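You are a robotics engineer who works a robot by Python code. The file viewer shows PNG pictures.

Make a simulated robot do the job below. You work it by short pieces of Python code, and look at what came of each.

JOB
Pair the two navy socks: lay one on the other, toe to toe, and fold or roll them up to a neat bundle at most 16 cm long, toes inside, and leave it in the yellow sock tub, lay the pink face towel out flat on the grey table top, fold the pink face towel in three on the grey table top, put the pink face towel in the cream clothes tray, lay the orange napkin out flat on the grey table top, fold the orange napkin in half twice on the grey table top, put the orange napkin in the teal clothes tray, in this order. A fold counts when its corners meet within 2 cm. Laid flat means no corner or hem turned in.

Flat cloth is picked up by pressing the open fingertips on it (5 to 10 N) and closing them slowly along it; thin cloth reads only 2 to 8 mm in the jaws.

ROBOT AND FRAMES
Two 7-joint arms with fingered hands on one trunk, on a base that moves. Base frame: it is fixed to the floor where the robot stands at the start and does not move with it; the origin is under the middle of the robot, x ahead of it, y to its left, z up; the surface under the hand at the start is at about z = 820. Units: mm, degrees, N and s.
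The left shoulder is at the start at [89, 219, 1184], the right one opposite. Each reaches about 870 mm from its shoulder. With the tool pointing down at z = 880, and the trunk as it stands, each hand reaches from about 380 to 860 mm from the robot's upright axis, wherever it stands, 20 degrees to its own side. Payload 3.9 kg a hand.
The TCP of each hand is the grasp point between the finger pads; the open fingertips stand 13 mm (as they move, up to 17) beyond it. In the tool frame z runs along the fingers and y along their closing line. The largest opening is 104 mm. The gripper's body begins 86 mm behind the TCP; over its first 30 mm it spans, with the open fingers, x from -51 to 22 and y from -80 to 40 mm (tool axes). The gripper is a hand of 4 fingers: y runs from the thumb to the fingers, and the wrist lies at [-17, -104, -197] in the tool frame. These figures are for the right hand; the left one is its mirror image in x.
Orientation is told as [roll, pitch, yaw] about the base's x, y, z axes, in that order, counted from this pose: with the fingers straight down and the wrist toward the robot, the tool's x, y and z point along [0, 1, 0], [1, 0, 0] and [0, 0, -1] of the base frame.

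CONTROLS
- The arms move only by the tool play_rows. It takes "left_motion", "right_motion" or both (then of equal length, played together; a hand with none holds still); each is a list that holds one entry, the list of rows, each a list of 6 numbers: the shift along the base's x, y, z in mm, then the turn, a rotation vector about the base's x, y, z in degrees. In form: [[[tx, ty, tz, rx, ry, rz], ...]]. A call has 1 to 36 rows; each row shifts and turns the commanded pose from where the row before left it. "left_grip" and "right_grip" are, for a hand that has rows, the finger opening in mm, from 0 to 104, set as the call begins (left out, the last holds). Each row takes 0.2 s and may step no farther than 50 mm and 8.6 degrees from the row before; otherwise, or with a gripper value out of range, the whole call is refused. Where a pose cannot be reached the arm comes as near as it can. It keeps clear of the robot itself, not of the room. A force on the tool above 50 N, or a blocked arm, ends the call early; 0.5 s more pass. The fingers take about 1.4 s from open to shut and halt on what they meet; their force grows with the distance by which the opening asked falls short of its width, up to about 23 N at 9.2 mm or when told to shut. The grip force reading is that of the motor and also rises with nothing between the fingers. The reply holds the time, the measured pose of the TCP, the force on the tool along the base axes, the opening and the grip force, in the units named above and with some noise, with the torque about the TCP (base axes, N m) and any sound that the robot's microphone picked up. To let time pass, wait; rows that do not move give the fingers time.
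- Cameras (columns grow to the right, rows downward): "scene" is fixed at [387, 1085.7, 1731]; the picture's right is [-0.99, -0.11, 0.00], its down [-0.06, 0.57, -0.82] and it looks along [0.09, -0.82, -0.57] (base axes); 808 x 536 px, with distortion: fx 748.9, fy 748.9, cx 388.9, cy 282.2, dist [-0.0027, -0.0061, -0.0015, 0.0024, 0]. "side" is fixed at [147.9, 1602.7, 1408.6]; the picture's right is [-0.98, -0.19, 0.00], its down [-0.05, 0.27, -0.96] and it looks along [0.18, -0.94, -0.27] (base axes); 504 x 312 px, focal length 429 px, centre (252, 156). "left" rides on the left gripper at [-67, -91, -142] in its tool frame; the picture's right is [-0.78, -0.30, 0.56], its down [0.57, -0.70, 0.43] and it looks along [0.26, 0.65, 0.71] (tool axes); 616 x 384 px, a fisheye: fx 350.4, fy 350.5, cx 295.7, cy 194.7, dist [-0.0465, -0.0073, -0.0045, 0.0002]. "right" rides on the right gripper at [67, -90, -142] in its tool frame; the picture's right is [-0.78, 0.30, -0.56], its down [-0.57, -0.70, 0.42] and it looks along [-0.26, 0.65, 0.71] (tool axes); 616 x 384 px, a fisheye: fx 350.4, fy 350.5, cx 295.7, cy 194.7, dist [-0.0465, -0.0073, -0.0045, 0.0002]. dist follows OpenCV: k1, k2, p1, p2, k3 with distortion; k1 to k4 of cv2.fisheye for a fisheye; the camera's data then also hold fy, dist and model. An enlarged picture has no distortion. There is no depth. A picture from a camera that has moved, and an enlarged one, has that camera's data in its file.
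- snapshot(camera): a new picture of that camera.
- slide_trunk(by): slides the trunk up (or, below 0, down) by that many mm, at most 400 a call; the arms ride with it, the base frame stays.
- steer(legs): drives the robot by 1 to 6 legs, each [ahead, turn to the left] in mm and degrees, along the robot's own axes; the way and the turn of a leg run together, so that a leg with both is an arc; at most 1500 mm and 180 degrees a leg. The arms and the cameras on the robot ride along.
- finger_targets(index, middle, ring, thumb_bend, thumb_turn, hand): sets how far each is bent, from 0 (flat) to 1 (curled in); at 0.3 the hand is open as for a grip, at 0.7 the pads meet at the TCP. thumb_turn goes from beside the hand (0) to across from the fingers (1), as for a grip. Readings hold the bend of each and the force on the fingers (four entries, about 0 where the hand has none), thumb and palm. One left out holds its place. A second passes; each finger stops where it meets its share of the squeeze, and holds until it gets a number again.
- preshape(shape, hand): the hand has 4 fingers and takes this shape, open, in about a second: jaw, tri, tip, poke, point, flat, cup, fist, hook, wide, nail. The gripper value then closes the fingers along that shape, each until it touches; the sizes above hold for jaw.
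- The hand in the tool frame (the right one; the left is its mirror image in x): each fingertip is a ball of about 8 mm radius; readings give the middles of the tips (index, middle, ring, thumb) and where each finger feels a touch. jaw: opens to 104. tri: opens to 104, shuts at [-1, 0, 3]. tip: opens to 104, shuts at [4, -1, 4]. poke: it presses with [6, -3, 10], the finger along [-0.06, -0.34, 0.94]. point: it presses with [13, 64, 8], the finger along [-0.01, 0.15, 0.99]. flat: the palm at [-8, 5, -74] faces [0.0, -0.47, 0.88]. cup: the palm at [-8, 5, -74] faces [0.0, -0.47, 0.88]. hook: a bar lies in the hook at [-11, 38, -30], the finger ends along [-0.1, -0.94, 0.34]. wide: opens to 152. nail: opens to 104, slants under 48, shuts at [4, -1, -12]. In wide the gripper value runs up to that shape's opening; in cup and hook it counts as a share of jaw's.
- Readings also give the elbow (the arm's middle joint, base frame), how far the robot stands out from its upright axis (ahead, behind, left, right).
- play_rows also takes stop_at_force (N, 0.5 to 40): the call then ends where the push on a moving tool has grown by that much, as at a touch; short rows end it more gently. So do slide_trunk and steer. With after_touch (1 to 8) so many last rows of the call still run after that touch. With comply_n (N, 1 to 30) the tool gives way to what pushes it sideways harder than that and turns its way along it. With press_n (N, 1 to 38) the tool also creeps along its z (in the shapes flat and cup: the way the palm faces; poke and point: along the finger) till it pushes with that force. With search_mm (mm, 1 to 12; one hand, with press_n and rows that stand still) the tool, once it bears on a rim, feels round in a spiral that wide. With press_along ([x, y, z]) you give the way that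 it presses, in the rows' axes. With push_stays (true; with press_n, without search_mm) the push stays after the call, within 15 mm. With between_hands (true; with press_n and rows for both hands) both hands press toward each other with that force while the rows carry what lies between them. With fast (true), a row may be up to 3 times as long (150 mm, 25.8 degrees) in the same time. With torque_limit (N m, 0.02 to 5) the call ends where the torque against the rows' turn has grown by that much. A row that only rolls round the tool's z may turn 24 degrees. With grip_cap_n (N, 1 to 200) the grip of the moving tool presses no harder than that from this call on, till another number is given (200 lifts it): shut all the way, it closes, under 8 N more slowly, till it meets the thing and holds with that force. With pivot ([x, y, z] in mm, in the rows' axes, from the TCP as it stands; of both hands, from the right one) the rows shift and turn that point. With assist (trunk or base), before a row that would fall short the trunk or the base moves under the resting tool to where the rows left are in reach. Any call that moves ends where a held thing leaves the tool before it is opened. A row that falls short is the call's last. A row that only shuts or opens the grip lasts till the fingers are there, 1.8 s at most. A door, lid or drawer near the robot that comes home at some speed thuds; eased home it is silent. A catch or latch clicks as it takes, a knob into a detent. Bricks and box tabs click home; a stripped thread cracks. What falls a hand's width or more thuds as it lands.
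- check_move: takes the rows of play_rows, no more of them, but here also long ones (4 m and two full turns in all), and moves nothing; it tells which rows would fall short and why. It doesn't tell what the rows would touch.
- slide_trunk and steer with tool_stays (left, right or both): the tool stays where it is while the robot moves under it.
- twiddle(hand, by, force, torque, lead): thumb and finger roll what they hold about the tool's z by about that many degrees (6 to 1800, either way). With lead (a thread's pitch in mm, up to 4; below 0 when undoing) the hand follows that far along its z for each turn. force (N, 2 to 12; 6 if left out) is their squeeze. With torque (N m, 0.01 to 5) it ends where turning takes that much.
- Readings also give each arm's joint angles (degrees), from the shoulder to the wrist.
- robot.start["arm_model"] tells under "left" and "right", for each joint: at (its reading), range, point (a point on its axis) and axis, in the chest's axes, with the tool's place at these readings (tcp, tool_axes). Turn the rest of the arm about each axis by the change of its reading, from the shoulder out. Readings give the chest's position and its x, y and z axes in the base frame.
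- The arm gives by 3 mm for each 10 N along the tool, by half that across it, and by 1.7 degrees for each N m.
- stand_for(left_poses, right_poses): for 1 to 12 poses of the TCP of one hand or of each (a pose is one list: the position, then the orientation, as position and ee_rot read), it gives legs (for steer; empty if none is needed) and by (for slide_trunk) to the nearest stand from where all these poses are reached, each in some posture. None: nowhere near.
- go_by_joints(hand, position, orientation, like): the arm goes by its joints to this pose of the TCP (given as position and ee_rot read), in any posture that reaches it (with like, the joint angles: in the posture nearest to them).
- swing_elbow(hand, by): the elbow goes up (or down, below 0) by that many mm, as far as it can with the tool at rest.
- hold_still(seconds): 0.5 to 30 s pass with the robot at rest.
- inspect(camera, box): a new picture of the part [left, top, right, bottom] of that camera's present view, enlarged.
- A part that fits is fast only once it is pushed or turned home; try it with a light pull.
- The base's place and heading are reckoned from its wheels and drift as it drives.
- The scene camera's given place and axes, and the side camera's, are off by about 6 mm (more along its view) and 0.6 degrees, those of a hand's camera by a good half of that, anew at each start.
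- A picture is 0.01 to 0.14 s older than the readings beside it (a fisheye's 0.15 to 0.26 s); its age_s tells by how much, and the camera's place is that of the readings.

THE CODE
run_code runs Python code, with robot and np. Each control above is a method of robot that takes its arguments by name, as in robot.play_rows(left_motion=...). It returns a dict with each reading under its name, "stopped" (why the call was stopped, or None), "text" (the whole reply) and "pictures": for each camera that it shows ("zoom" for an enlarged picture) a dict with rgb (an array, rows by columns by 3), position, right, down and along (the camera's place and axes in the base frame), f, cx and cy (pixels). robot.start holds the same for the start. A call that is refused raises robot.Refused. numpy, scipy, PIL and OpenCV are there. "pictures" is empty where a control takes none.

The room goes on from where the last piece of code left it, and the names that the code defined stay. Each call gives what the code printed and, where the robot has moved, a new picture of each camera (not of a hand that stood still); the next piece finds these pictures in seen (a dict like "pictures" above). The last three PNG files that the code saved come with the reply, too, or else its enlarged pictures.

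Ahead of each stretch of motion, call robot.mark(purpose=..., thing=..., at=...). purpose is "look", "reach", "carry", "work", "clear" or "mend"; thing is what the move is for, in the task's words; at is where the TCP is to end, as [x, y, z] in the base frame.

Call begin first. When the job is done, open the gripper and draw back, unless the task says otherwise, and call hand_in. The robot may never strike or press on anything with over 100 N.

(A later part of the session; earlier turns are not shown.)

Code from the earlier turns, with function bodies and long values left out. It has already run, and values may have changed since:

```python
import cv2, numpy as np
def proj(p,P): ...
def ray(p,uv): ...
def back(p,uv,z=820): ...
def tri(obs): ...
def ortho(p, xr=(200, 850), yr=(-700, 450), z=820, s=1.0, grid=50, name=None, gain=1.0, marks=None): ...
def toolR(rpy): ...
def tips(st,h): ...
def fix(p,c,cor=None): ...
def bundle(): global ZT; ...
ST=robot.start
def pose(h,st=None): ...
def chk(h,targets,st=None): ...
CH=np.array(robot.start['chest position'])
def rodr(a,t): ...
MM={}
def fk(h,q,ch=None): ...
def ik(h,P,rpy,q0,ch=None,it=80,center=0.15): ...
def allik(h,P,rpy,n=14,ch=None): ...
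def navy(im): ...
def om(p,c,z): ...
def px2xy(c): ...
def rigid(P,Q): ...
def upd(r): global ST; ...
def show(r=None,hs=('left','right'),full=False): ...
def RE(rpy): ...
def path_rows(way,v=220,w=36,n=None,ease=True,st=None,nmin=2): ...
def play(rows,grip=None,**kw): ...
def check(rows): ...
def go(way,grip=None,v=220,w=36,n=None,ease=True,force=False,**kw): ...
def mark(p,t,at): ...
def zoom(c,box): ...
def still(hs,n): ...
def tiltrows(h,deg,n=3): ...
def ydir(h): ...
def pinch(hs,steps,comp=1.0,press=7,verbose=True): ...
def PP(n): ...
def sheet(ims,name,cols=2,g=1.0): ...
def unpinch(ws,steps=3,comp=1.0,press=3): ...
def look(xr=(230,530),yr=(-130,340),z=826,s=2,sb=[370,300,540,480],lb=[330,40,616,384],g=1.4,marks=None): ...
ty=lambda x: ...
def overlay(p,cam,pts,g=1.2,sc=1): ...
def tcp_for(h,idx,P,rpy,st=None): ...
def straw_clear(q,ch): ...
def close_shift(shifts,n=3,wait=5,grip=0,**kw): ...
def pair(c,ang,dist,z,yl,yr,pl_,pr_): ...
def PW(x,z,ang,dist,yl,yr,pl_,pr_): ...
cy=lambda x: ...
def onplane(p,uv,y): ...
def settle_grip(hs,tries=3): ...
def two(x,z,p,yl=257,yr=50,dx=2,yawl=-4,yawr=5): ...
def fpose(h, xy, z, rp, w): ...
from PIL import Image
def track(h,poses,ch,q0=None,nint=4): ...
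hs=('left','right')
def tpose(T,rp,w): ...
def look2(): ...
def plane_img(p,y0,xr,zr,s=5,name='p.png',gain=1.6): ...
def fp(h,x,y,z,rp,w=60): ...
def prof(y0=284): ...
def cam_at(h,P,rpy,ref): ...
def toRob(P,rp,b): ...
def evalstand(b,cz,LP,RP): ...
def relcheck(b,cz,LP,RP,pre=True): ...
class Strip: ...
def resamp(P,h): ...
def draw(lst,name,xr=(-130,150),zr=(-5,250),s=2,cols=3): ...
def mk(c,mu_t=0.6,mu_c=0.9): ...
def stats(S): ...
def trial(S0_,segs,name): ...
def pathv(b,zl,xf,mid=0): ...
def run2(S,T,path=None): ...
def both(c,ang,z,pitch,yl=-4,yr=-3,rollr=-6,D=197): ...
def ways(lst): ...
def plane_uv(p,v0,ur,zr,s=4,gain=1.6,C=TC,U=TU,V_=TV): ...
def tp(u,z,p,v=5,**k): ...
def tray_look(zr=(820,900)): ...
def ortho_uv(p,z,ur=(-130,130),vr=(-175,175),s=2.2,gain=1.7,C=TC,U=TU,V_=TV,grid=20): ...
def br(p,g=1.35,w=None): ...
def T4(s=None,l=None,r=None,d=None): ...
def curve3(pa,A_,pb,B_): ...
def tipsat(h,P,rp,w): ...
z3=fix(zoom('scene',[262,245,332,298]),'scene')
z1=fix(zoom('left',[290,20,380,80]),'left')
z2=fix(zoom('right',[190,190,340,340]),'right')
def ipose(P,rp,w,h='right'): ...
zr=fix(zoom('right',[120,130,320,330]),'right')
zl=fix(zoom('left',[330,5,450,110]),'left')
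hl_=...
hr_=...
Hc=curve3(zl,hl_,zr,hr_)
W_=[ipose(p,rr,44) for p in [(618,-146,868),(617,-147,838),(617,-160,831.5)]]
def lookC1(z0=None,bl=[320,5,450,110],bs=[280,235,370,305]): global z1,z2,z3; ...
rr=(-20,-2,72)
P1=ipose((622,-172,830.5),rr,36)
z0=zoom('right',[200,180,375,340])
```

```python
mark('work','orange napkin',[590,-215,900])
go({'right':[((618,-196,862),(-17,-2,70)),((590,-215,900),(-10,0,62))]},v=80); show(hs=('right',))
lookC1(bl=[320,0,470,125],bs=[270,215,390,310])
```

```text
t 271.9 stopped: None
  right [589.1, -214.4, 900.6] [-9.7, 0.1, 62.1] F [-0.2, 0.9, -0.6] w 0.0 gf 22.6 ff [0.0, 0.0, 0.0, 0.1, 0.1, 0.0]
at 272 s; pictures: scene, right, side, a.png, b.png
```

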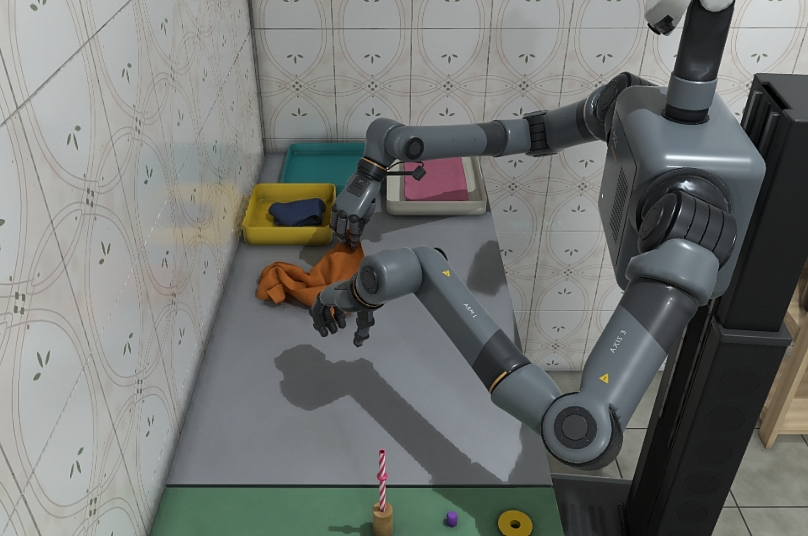

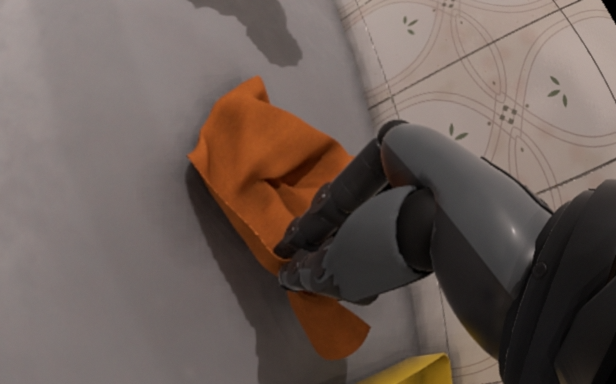

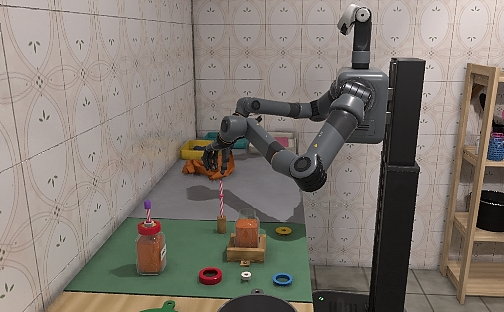

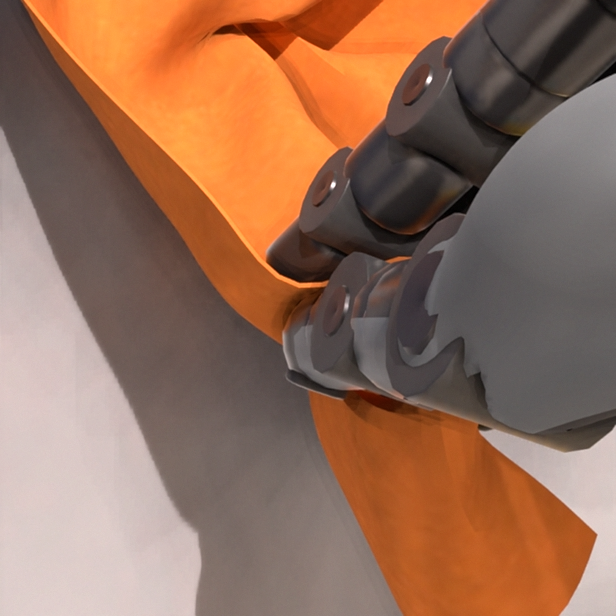

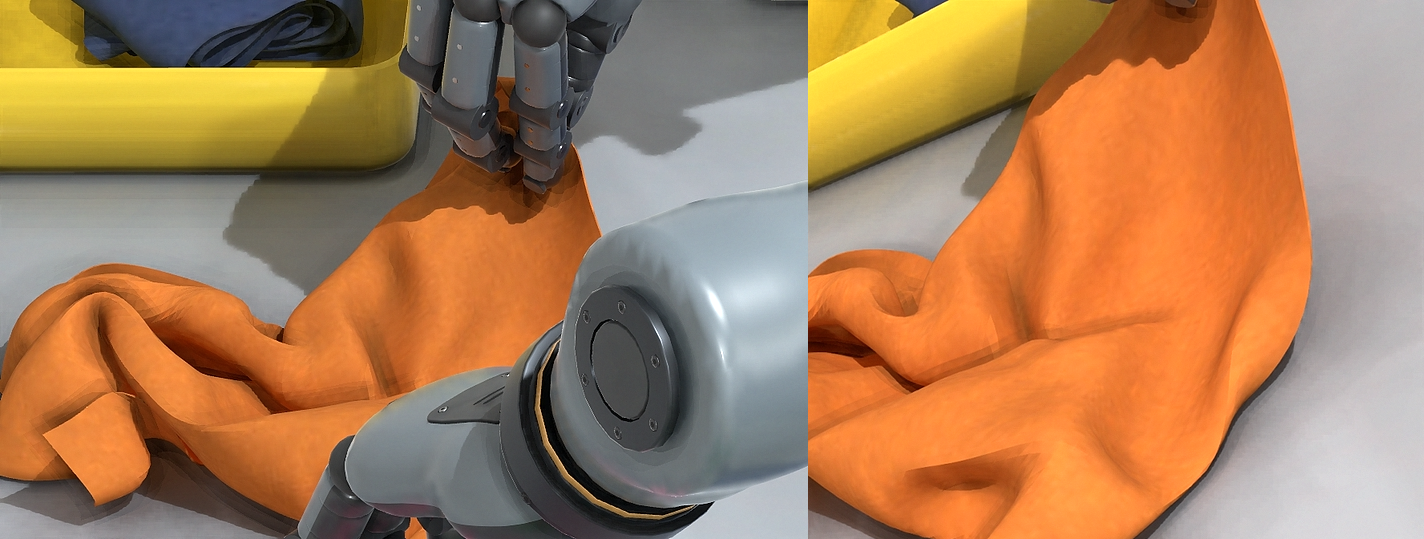

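```python
mark('mend','orange napkin',[555,-245,843])
go({'right':[((568,-236,868),(-4,-8,60)),((555,-246,843),(0,-16,58))]},v=80)
go({'right':[((545,-264,850),(0,-10,58)),((548,-262,890),(0,-4,55))]},grip={'right':60},n=7); show(hs=('right',))
R_full=fix(robot.snapshot(camera='right')['pictures']['right'],'right')
zs=fix(zoom('scene',[250,215,410,340]),'scene'); Image.fromarray(br(zs,1.4)).save('b.png')
ortho(R_full,(440,800),(-360,60),824,2,name='o.png',gain=1.7)
```

```text
t 275.7 stopped: None
  right [545.8, -262.7, 891.2] [0.2, -3.7, 54.7] F [-0.3, 0.0, 0.9] w 59.0 gf 0.0 ff [0.0, 0.0, 0.0, 0.1, 0.1, 0.1]
at 276 s; pictures: scene, right, side, b.png, o.png
```

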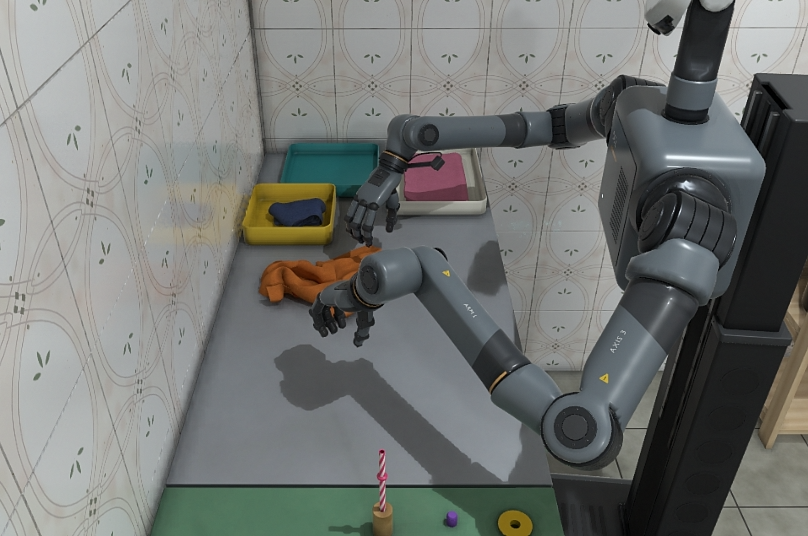

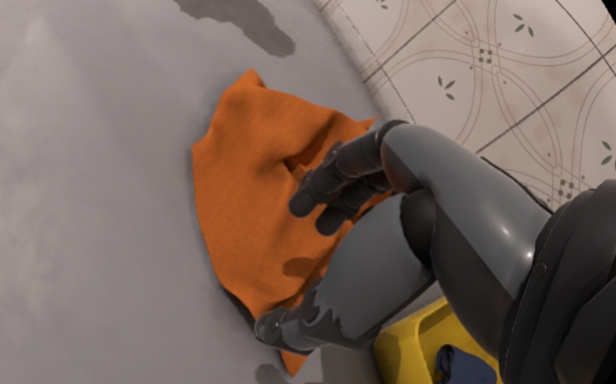

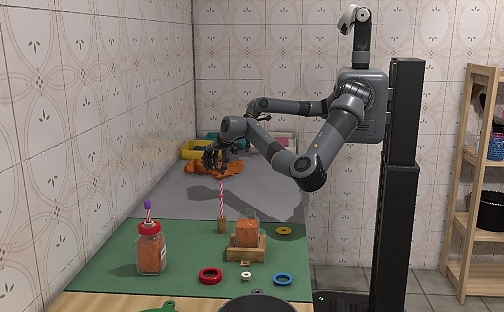

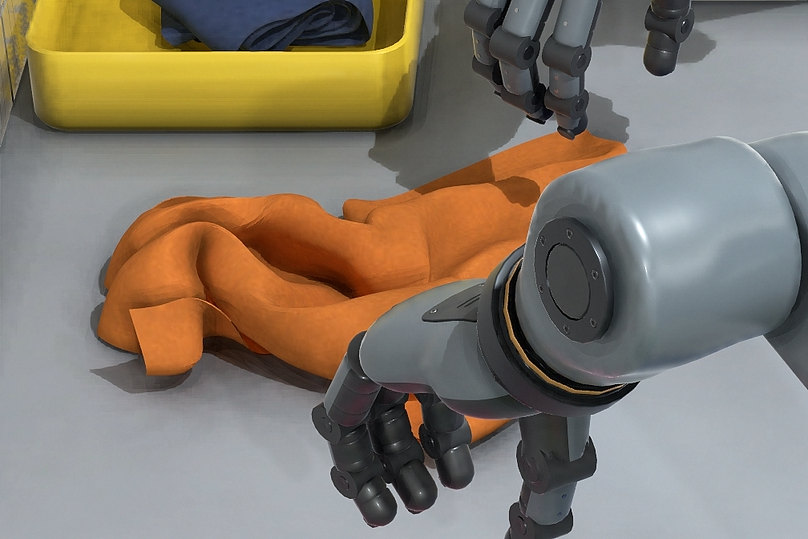

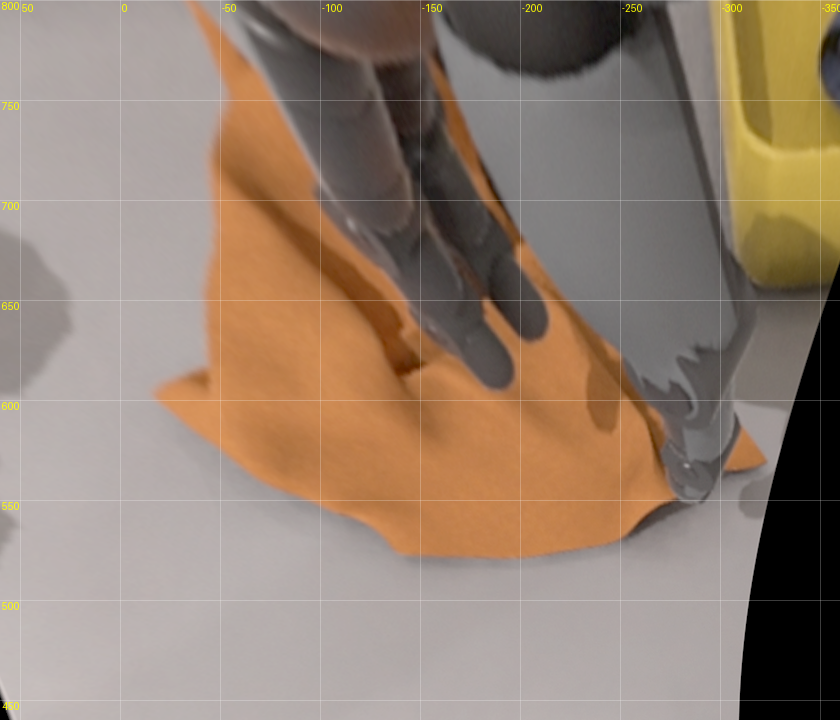

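```python
zr=fix(zoom('right',[225,270,345,384]),'right'); zs=fix(zoom('scene',[335,228,390,268]),'scene'); zl=fix(zoom('left',[380,0,490,70]),'left'); zl3=fix(zoom('left',[310,80,430,170]),'left'); zr3=fix(zoom('right',[190,55,300,160]),'right')
Image.fromarray(np.hstack([br(zr,1.6),br(zl,1.6)])).save('a.png'); Image.fromarray(br(zs,1.5)).save('b.png'); Image.fromarray(np.hstack([br(zr3,1.6),br(zl3,1.6)])).save('c.png')
```

```text
at 276 s; pictures: a.png, b.png, c.png
```

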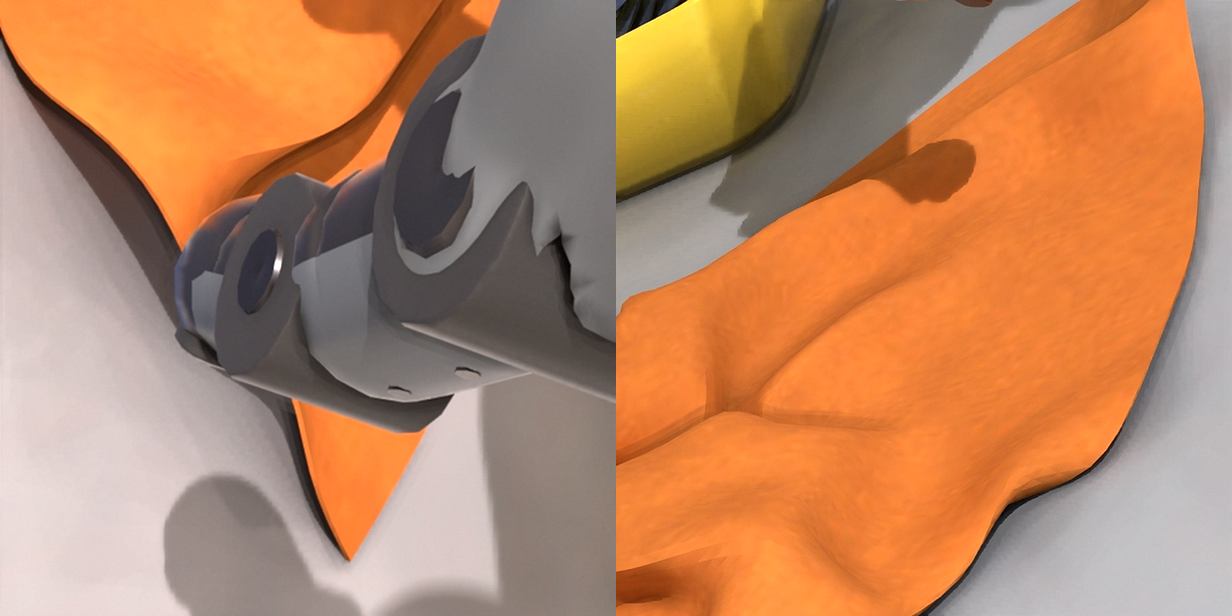

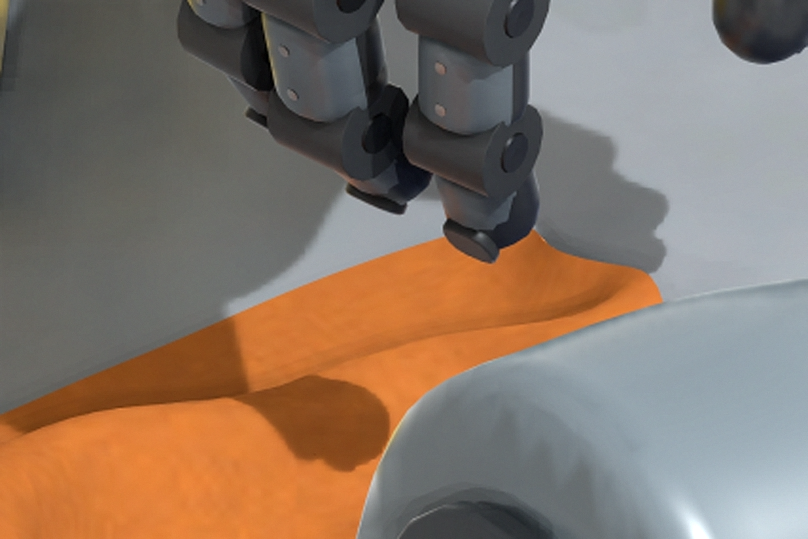

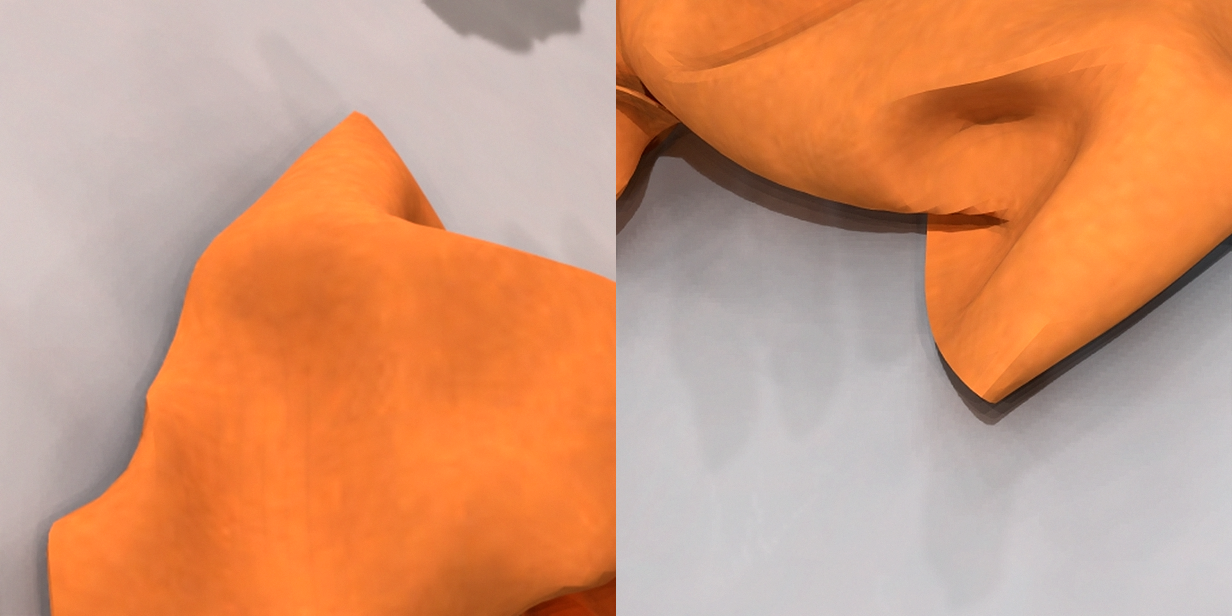

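```python
print('C3',tri([(zl3,(376,402)),(zr3,(357,112))]))
print('C1',tri([(zr,(349,561)),(zs,(535,230))]), back(zr,(349,561),822))
for z in (822,830): print(z,'hem1',[back(zl3,uv,z).round(0)[:2].tolist() for uv in [(376,402),(450,355),(530,302),(610,242)]],'hem4',[back(zl3,uv,z).round(0)[:2].tolist() for uv in [(340,372),(315,320),(311,215)]])
print([back(zr,uv,824).round(0)[:2].tolist() for uv in [(349,561),(315,500),(298,405),(425,430),(180,245),(110,145),(10,50)]])
L_full=fix(robot.snapshot(camera='left')['pictures']['left'],'left')
ortho(fix(zoom('left',[280,40,470,190]),'left'),(520,700),(-140,40),826,4,name='o.png',gain=1.7,grid=20)
print(curve3(zs,np.array([(440,239),(330,277),(230,315),(0,412)],float),zr,np.array([(349,561),(425,430),(640,60)],float)))
```

```text
C3 (array([593.6, -31. , 832.9]), [np.float64(1.2321758754653642), np.float64(1.2321758754651722)])
C1 (array([ 567.1, -323.8,  822.7]), [np.float64(2.752272317038013), np.float64(2.75227231703803)]) [ 570.7 -324.7  822. ]
822 hem1 [[600.0, -38.0], [589.0, -49.0], [578.0, -61.0], [567.0, -75.0]] hem4 [[611.0, -45.0], [622.0, -57.0], [635.0, -85.0]]
830 hem1 [[594.0, -32.0], [583.0, -43.0], [572.0, -55.0], [562.0, -68.0]] hem4 [[605.0, -39.0], [616.0, -51.0], [628.0, -78.0]]
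[[569.0, -325.0], [566.0, -316.0], [566.0, -303.0], [588.0, -311.0], [552.0, -279.0], [543.0, -263.0], [529.0, -248.0]]
[[ 580.4 -318.1  821.4    0.1]
 [ 597.4 -307.1  819.6    0. ]
 [ 612.9 -297.7  816.9    0.2]
 [ 648.6 -276.7  808.9    0.3]]
at 276 s; pictures: o.png
```

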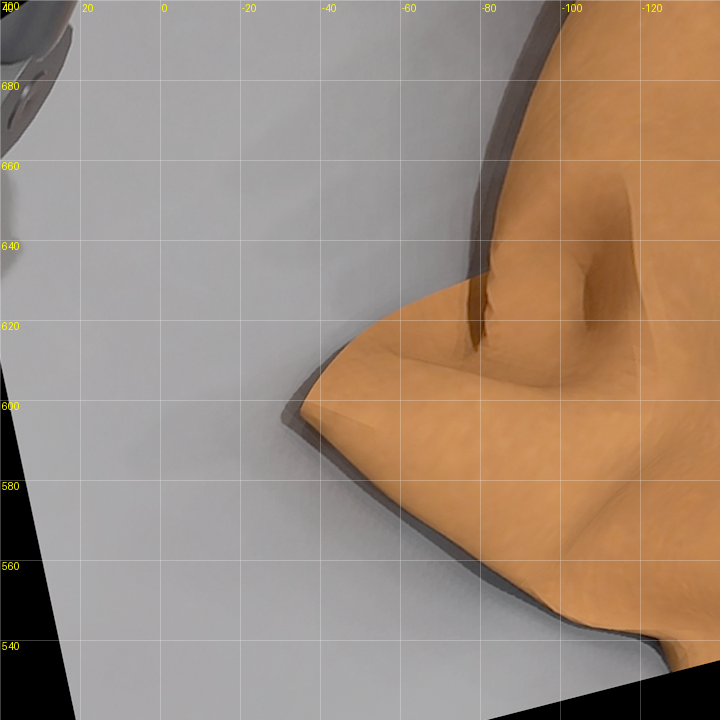

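```python
rl=(0,0,-48); rr=(0,0,33)
PL=tpose((568,-37,834),rl,44); PR=tpose((564,-301,834),rr,42)
print(tipsat('left',PL,rl,44),tipsat('right',PR,rr,42))
mark('reach','orange napkin',list(PL))
go({'left':[(PL+[-6,14,35],rl),(PL,rl)],'right':[(PR+[-4,2,32],(0,0,38)),(PR,rr)]},grip={'left':44,'right':42},v=130)
def touch(hs,press=6,tries=4,n=3):
    for k in range(tries):
        play(still(hs,n if k==0 else 2),press_n=press)
        if min(ST[h+'_contact_force'][2] for h in hs)>0.55*press: break
touch(hs,7); show(); print(tips(ST,'left').round(1),tips(ST,'right').round(1))
def lookH(extra=()):
    global zl_,zr_
    zl_=fix(zoom('left',[225,190,385,350]),'left'); zr_=fix(zoom('right',[225,190,385,350]),'right')
    Image.fromarray(np.hstack([br(zl_,1.6),br(zr_,1.5)])).save('a.png')
    if extra:
        ims=[br(zoom(c,b),1.5,800) for c,b in extra]; H=min(i.shape[0] for i in ims); Image.fromarray(np.hstack([i[:H] for i in ims])).save('b.png')
lookH([('scene',[320,215,410,275]),('scene',[320,285,400,340])])
```

```text
[[600.7 -88.3 833. ]
 [616.3 -74.2 833. ]
 [632.7 -59.5 837. ]
 [568.  -37.  834. ]] [[ 607.2 -261.   833. ]
 [ 618.6 -278.6  833. ]
 [ 630.6 -297.1  837. ]
 [ 564.  -301.   834. ]]
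t 279.2 stopped: None
  left [587.6, -61.0, 832.9] [0.1, -0.4, -48.2] F [1.0, 1.3, 5.6] w 43.8 gf 0.1 ff [0.0, 0.0, 0.0, 0.1, 1.8, 0.0]
  right [588.3, -283.5, 833.6] [-0.5, -0.4, 33.3] F [-1.2, -0.3, 5.3] w 42.8 gf 0.1 ff [0.0, 0.0, 0.1, 0.0, 0.0, 0.1]
[[600.7 -88.5 828.8]
 [615.3 -76.1 829.8]
 [632.1 -62.4 832.5]
 [567.  -37.8 829.3]] [[ 607.4 -260.3  829.2]
 [ 618.6 -276.4  830.3]
 [ 629.8 -294.9  835. ]
 [ 563.3 -300.4  830.1]]
at 279 s; pictures: scene, right, left, side, a.png, b.png
```

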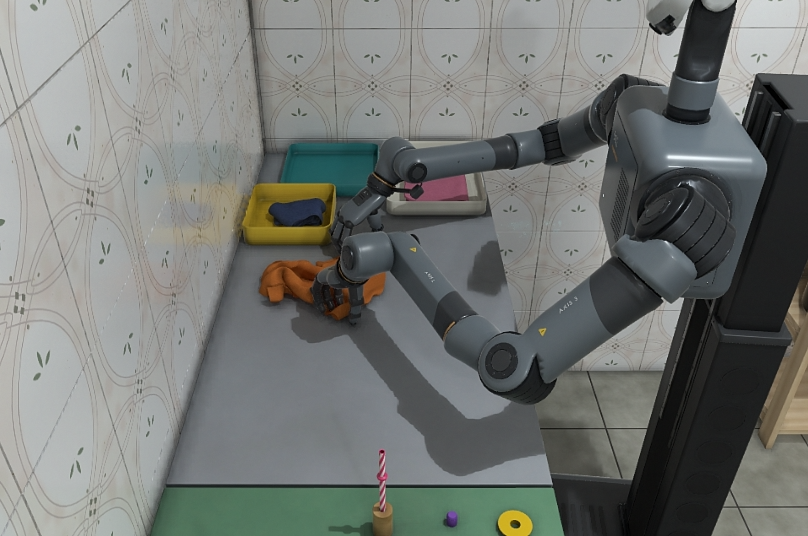

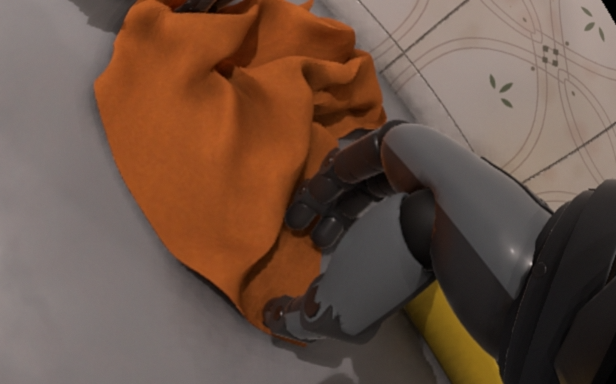

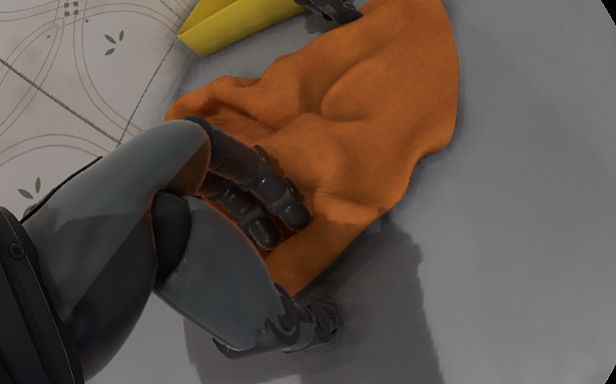

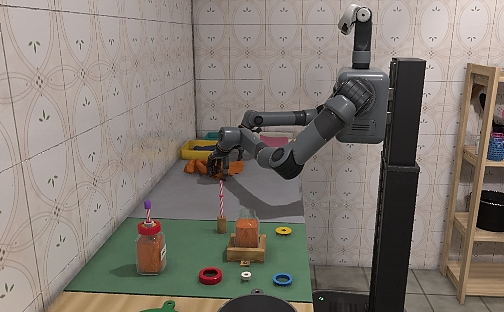

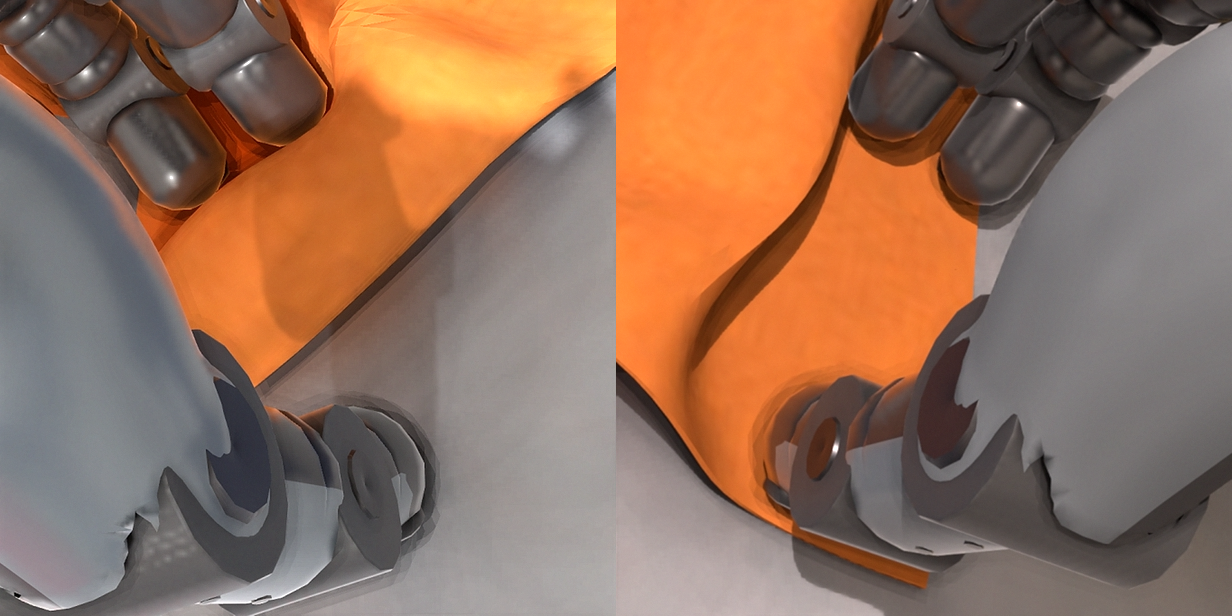

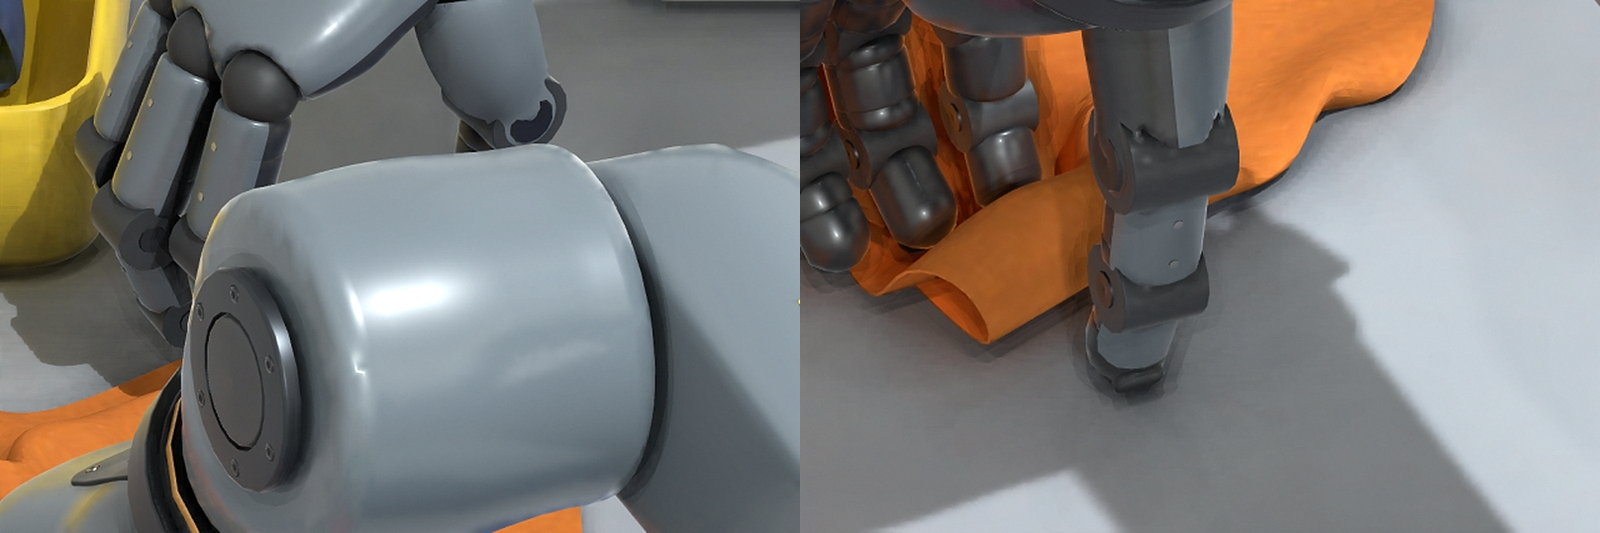

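```python
show(full=True)
```

```text
t 279.2 stopped: None
  left [587.6, -61.0, 832.9] [0.1, -0.4, -48.2] F [1.0, 1.3, 5.6] w 43.8 gf 0.1 ff [0.0, 0.0, 0.0, 0.1, 1.8, 0.0]
     q [39.0, 19.5, -50.5, 87.9, 36.0, -59.1, 10.5] elbow [278.0, 273.7, 1009.8] tips [[-8.6, 29.2, 4.3], [10.6, 29.7, 3.3], [32.3, 30.7, 0.7], [0.1, -31.1, 3.4]]
  right [588.3, -283.5, 833.6] [-0.5, -0.4, 33.3] F [-1.2, -0.3, 5.3] w 42.8 gf 0.1 ff [0.0, 0.0, 0.1, 0.0, 0.0, 0.1]
     q [16.0, 52.0, -24.4, 100.6, 57.3, -54.8, -6.6] elbow [168.5, -443.4, 1038.8] tips [[8.9, 28.7, 4.5], [-10.7, 29.2, 3.6], [-32.3, 28.4, -0.9], [-0.4, -30.2, 3.3]]
at 279 s; pictures: none, as the robot has not moved
```

```python
p=robot.snapshot(camera='scene')['pictures']['scene']
Image.fromarray(br(p,1.3,1200)).save('c.png')
lookH([('scene',[250,120,450,270]),('side',[170,80,290,170])])
```

```text
at 279 s; pictures: c.png, a.png, b.png
```

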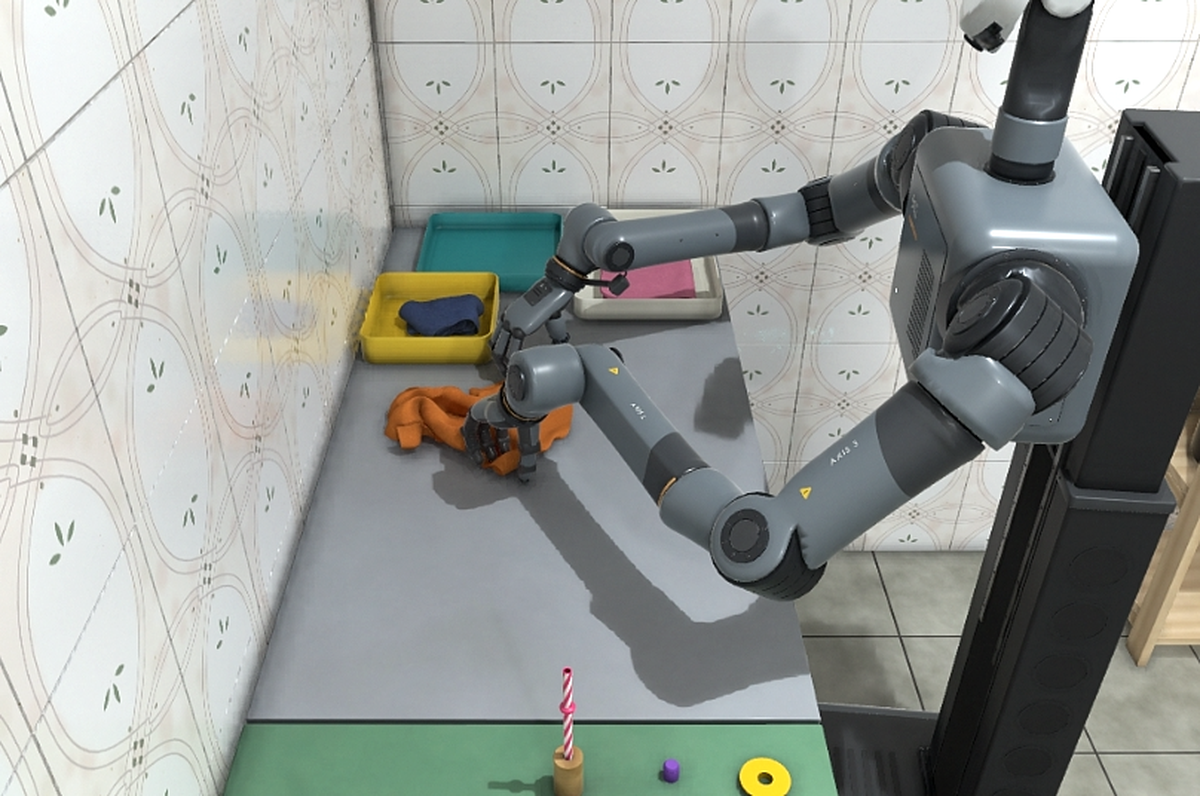

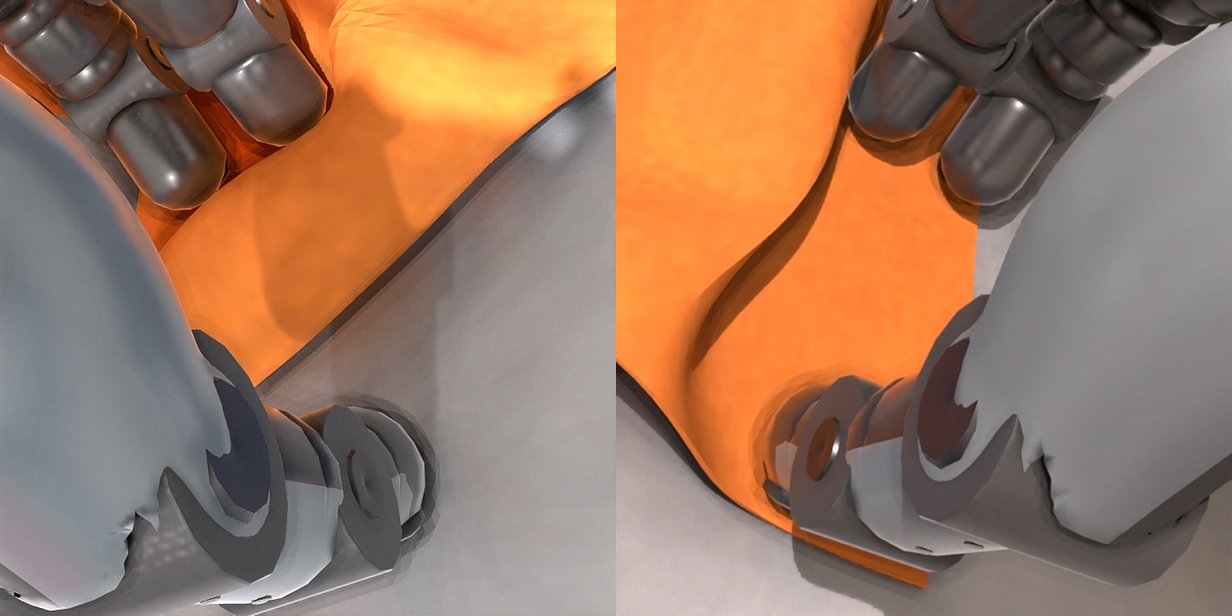

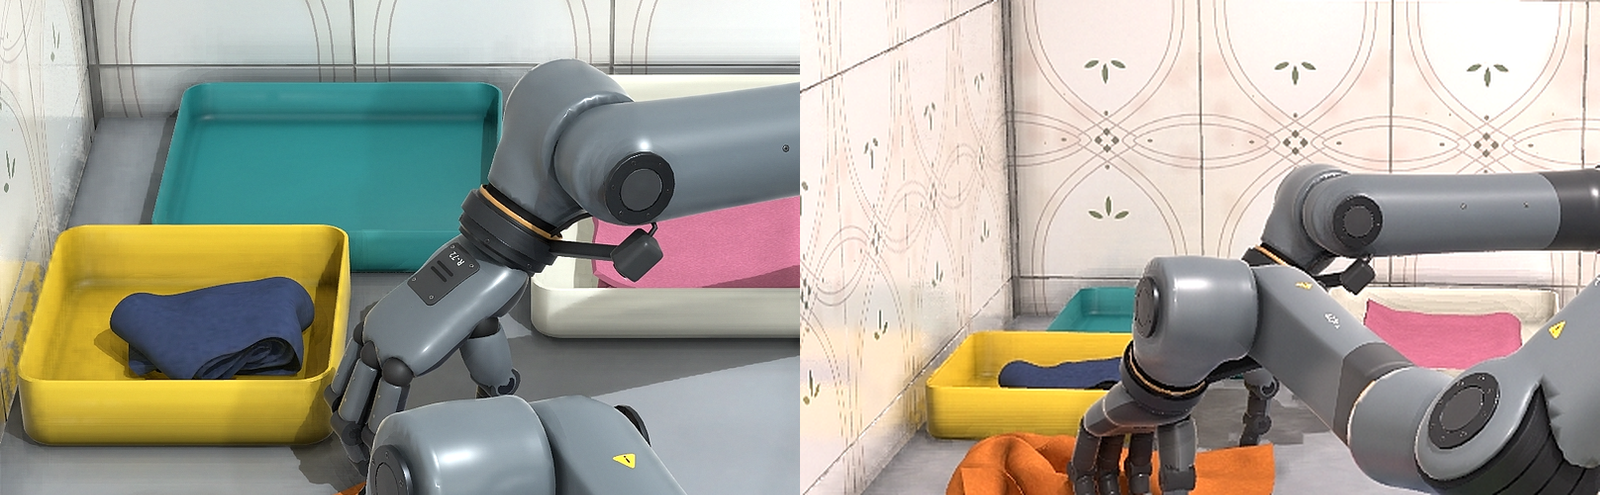

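```python
mark('reach','orange napkin',[590,-170,833])
pinch(hs,[30,16,0],comp={'left':0.8,'right':0.0},press=6.5)
settle_grip(hs)
show(full=True)
lookH([('scene',[250,230,410,340])])
```

```text
t 280.1 stopped: None
  left [591.5, -65.4, 831.9] [0.0, -0.3, -48.1] F [0.4, -0.4, 4.9] w 33.1 gf 11.3 ff [0.0, 0.0, 0.0, 0.1, 0.6, 0.1]
  right [587.3, -284.9, 831.1] [-0.4, -0.4, 33.3] F [1.0, 1.0, 1.5] w 29.8 gf 12.8 ff [0.1, 0.0, 0.1, 0.0, 0.1, 0.1]
t 281.0 stopped: None
  left [594.7, -67.7, 832.3] [0.1, -0.4, -48.2] F [-0.8, 0.8, 8.3] w 14.1 gf 7.2 ff [0.0, 0.0, 0.0, 0.0, 0.0, 0.0]
  right [587.5, -282.6, 832.0] [-0.3, -0.6, 33.3] F [1.7, -0.6, 5.9] w 12.9 gf 4.4 ff [0.0, 0.0, 0.0, 0.0, 0.0, 0.0]
t 282.2 stopped: None
  left [597.7, -72.6, 833.0] [0.0, -0.4, -48.2] F [-0.4, 1.5, 6.3] w 7.4 gf 22.9 ff [0.0, 0.0, 0.1, 0.1, 0.1, 0.0]
  right [587.2, -282.5, 832.4] [-0.4, -0.6, 33.4] F [-0.3, 0.4, 5.9] w 6.8 gf 22.4 ff [0.1, 0.0, 0.0, 0.0, 0.1, 0.0]
t 282.2 stopped: None
  left [597.7, -72.6, 833.0] [0.0, -0.4, -48.2] F [-0.4, 1.5, 6.3] w 7.4 gf 22.9 ff [0.0, 0.0, 0.1, 0.1, 0.1, 0.0]
     q [41.3, 17.1, -50.8, 83.7, 36.6, -58.3, 10.1] elbow [285.2, 258.5, 1011.9] tips [[-8.5, 9.5, 2.6], [11.4, 8.7, 2.7], [30.6, 4.9, -0.4], [-0.9, -6.5, -0.8]]
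  right [587.2, -282.5, 832.4] [-0.4, -0.6, 33.4] F [-0.3, 0.4, 5.9] w 6.8 gf 22.4 ff [0.1, 0.0, 0.0, 0.0, 0.1, 0.0]
     q [15.8, 51.8, -24.3, 100.5, 57.4, -54.4, -6.7] elbow [167.0, -439.2, 1037.0] tips [[7.8, 8.9, 2.6], [-10.6, 9.0, 2.8], [-30.3, 5.1, -0.7], [1.3, -6.6, 0.7]]
at 282 s; pictures: scene, right, left, side, a.png, b.png
```

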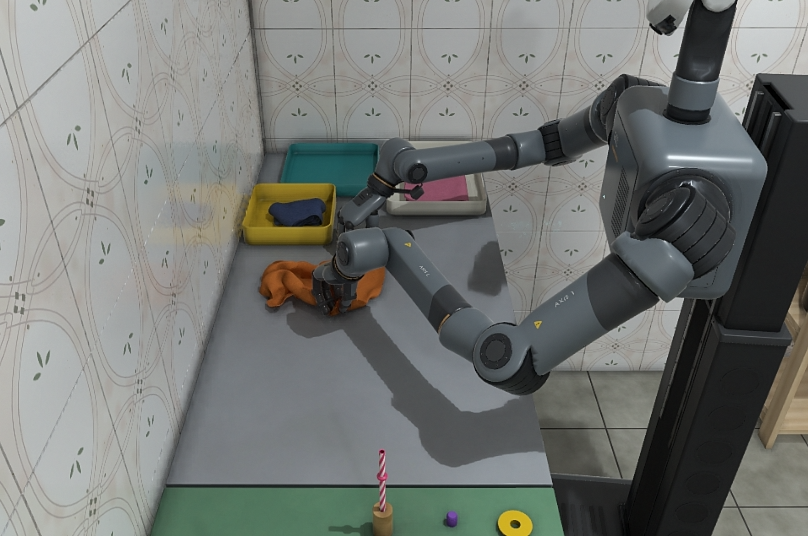

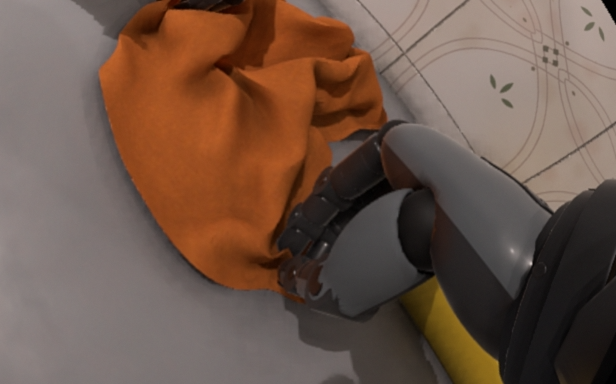

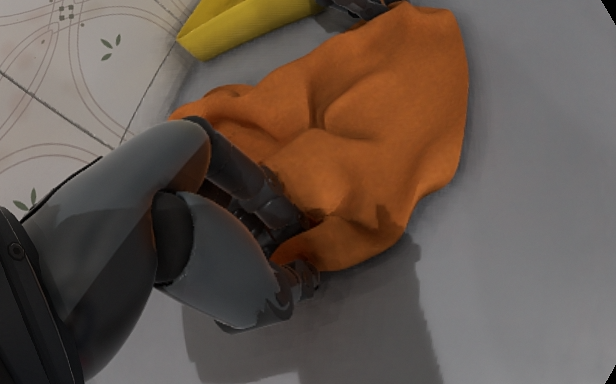

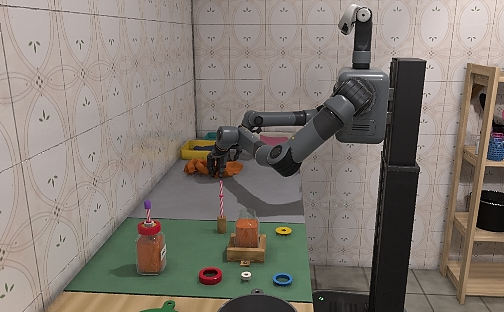

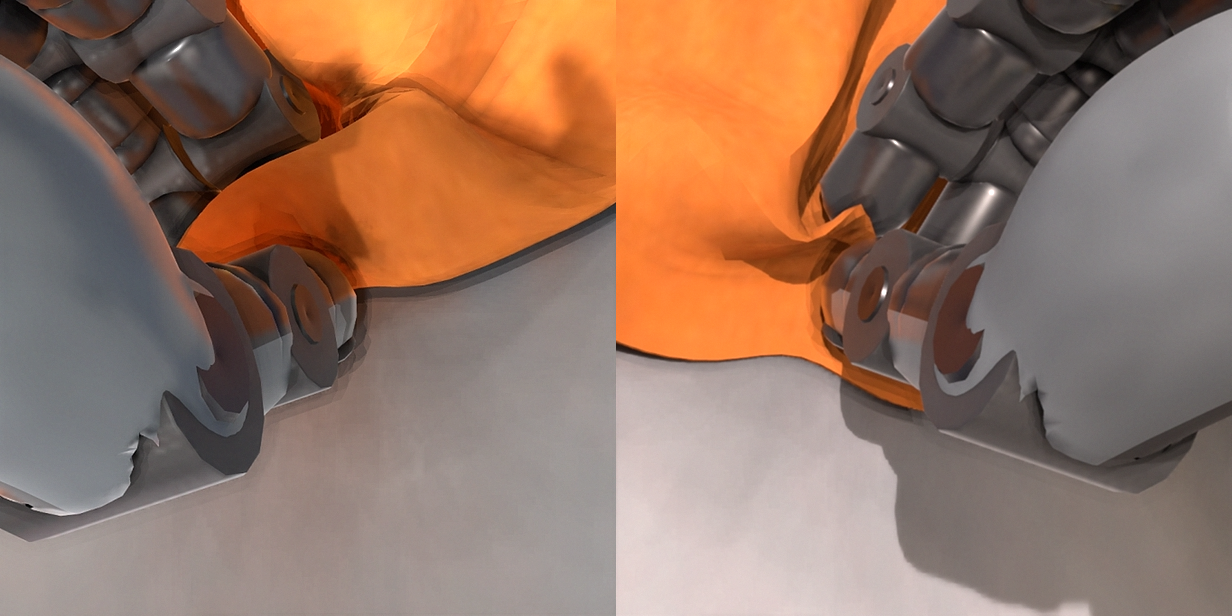

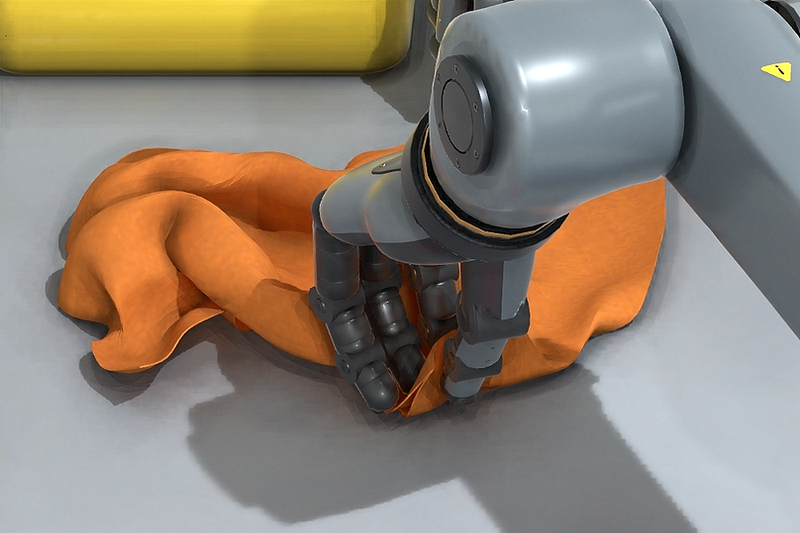

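```python
print(ST['chest position'],ST['trunk travel left (down, up)'],CH)
for h in hs: print(MM[h]['rg'].tolist())
def uvdir(a): return np.array([np.cos(np.radians(a)),np.sin(np.radians(a))]),np.array([-np.sin(np.radians(a)),np.cos(np.radians(a))])
def pair(c,a,u,z,pitch,D,dl,dr):
    U,V=uvdir(a);c=np.array(c,float)+U*u
    return (np.r_[c+V*D/2,z],(0,pitch,a+dl)),(np.r_[c-V*D/2,z],(0,pitch,a+dr))
def ev(lst,cz,b=(0,0,0)):
    W=ways(lst);out=[]
    for h in hs:
        o=track(h,[toRob(P,rp,b) for P,rp in W[h]],np.array([0,0,cz],float),nint=3)
        out.append([(float(x[0]),int(x[1])) for x in o])
    return out
for cz in (1211,1300):
  for c,a in (((545,0),45),((545,0),-45),((560,40),45),((545,0),0)):
    lay=[pair(c,a,-60,1170,0,280,-15,15),pair(c,a,0,1000,0,280,-15,15),pair(c,a,140,840,10,280,-15,15)]
    f1=[pair(c,a,-135,835,-10,280,-15,15),pair(c,a,0,960,0,280,-15,15),pair(c,a,140,840,20,280,-15,15)]
    print(cz,c,a,'lay',ev(lay,cz),'f1',ev(f1,cz))
```

```text
[-4.1, -2.0, 1210.7] [-663.0, 277.0] [   1.4   -0.4 1173.3]
[[-66.0, 170.0], [-23.0, 147.0], [-147.0, 147.0], [2.0, 144.0], [-164.0, 164.0], [-115.0, 115.0], [-172.0, 172.0]]
[[-66.0, 170.0], [-23.0, 147.0], [-147.0, 147.0], [2.0, 144.0], [-164.0, 164.0], [-115.0, 115.0], [-172.0, 172.0]]
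1211 (545, 0) 45 lay [[(0.0, 1), (14.7, 1), (0.0, 29)], [(0.0, 33), (0.0, 50), (45.6, 28)]] f1 [[(0.0, 21), (0.0, 8), (0.0, 13)], [(0.0, 38), (0.0, 48), (66.6, 15)]]
1211 (545, 0) -45 lay [[(0.0, 32), (0.0, 50), (45.4, 28)], [(0.0, 1), (14.8, 1), (0.0, 29)]] f1 [[(0.0, 37), (0.0, 50), (66.5, 15)], [(0.0, 21), (0.0, 8), (0.0, 13)]]
1211 (560, 40) 45 lay [[(15.2, 1), (20.0, 1), (0.0, 32)], [(0.0, 34), (0.0, 52), (74.0, 9)]] f1 [[(0.0, 23), (0.0, 9), (0.0, 15)], [(0.0, 39), (0.0, 48), (91.9, 16)]]
1211 (545, 0) 0 lay [[(0.0, 5), (0.0, 14), (0.0, 59)], [(0.0, 5), (0.0, 14), (0.0, 59)]] f1 [[(0.0, 9), (0.0, 18), (0.0, 46)], [(0.0, 9), (0.0, 19), (0.0, 44)]]
1300 (545, 0) 45 lay [[(50.8, 1), (0.0, 6), (0.0, 42)], [(0.0, 39), (0.0, 54), (86.5, 29)]] f1 [[(0.0, 27), (0.0, 19), (0.0, 27)], [(0.0, 50), (0.0, 53), (103.5, 15)]]
1300 (545, 0) -45 lay [[(0.0, 38), (0.0, 54), (85.8, 29)], [(32.5, 1), (0.0, 6), (0.0, 42)]] f1 [[(0.0, 50), (0.0, 57), (102.9, 16)], [(0.0, 24), (0.0, 19), (0.0, 27)]]
1300 (560, 40) 45 lay [[(46.1, 1), (0.0, 6), (0.0, 44)], [(0.0, 39), (0.0, 57), (119.6, 13)]] f1 [[(0.0, 31), (0.0, 20), (0.0, 29)], [(0.0, 52), (0.0, 54), (136.0, 27)]]
1300 (545, 0) 0 lay [[(0.0, 2), (0.0, 20), (0.0, 53)], [(0.0, 2), (0.0, 20), (0.0, 53)]] f1 [[(0.0, 25), (0.0, 25), (0.0, 41)], [(0.0, 25), (0.0, 26), (0.0, 40)]]
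at 282 s; pictures: none, as the robot has not moved
```

```python
mark('work','orange napkin',[620,-130,980])
way={'left':[((598,-68,860),(0,0,-46)),((615,-10,980),(0,-8,-25))],'right':[((587,-280,860),(0,0,32)),((615,-250,980),(0,-8,20))]}
go(way,v=150);show()
lookH([('scene',[230,170,450,340]),('side',[170,80,290,190])])
```

```text
t 284.3 stopped: None
  left [615.6, -9.9, 974.6] [0.0, -7.5, -24.8] F [-0.3, 0.0, 0.2] w 2.1 gf 22.8 ff [0.0, 0.1, 0.0, 0.1, 0.0, 0.0]
  right [616.4, -251.4, 976.1] [0.4, -7.5, 19.8] F [0.4, 0.5, -0.1] w 4.2 gf 23.1 ff [0.0, 0.0, 0.0, 0.0, 0.0, 0.0]
at 284 s; pictures: scene, right, left, side, a.png, b.png
```

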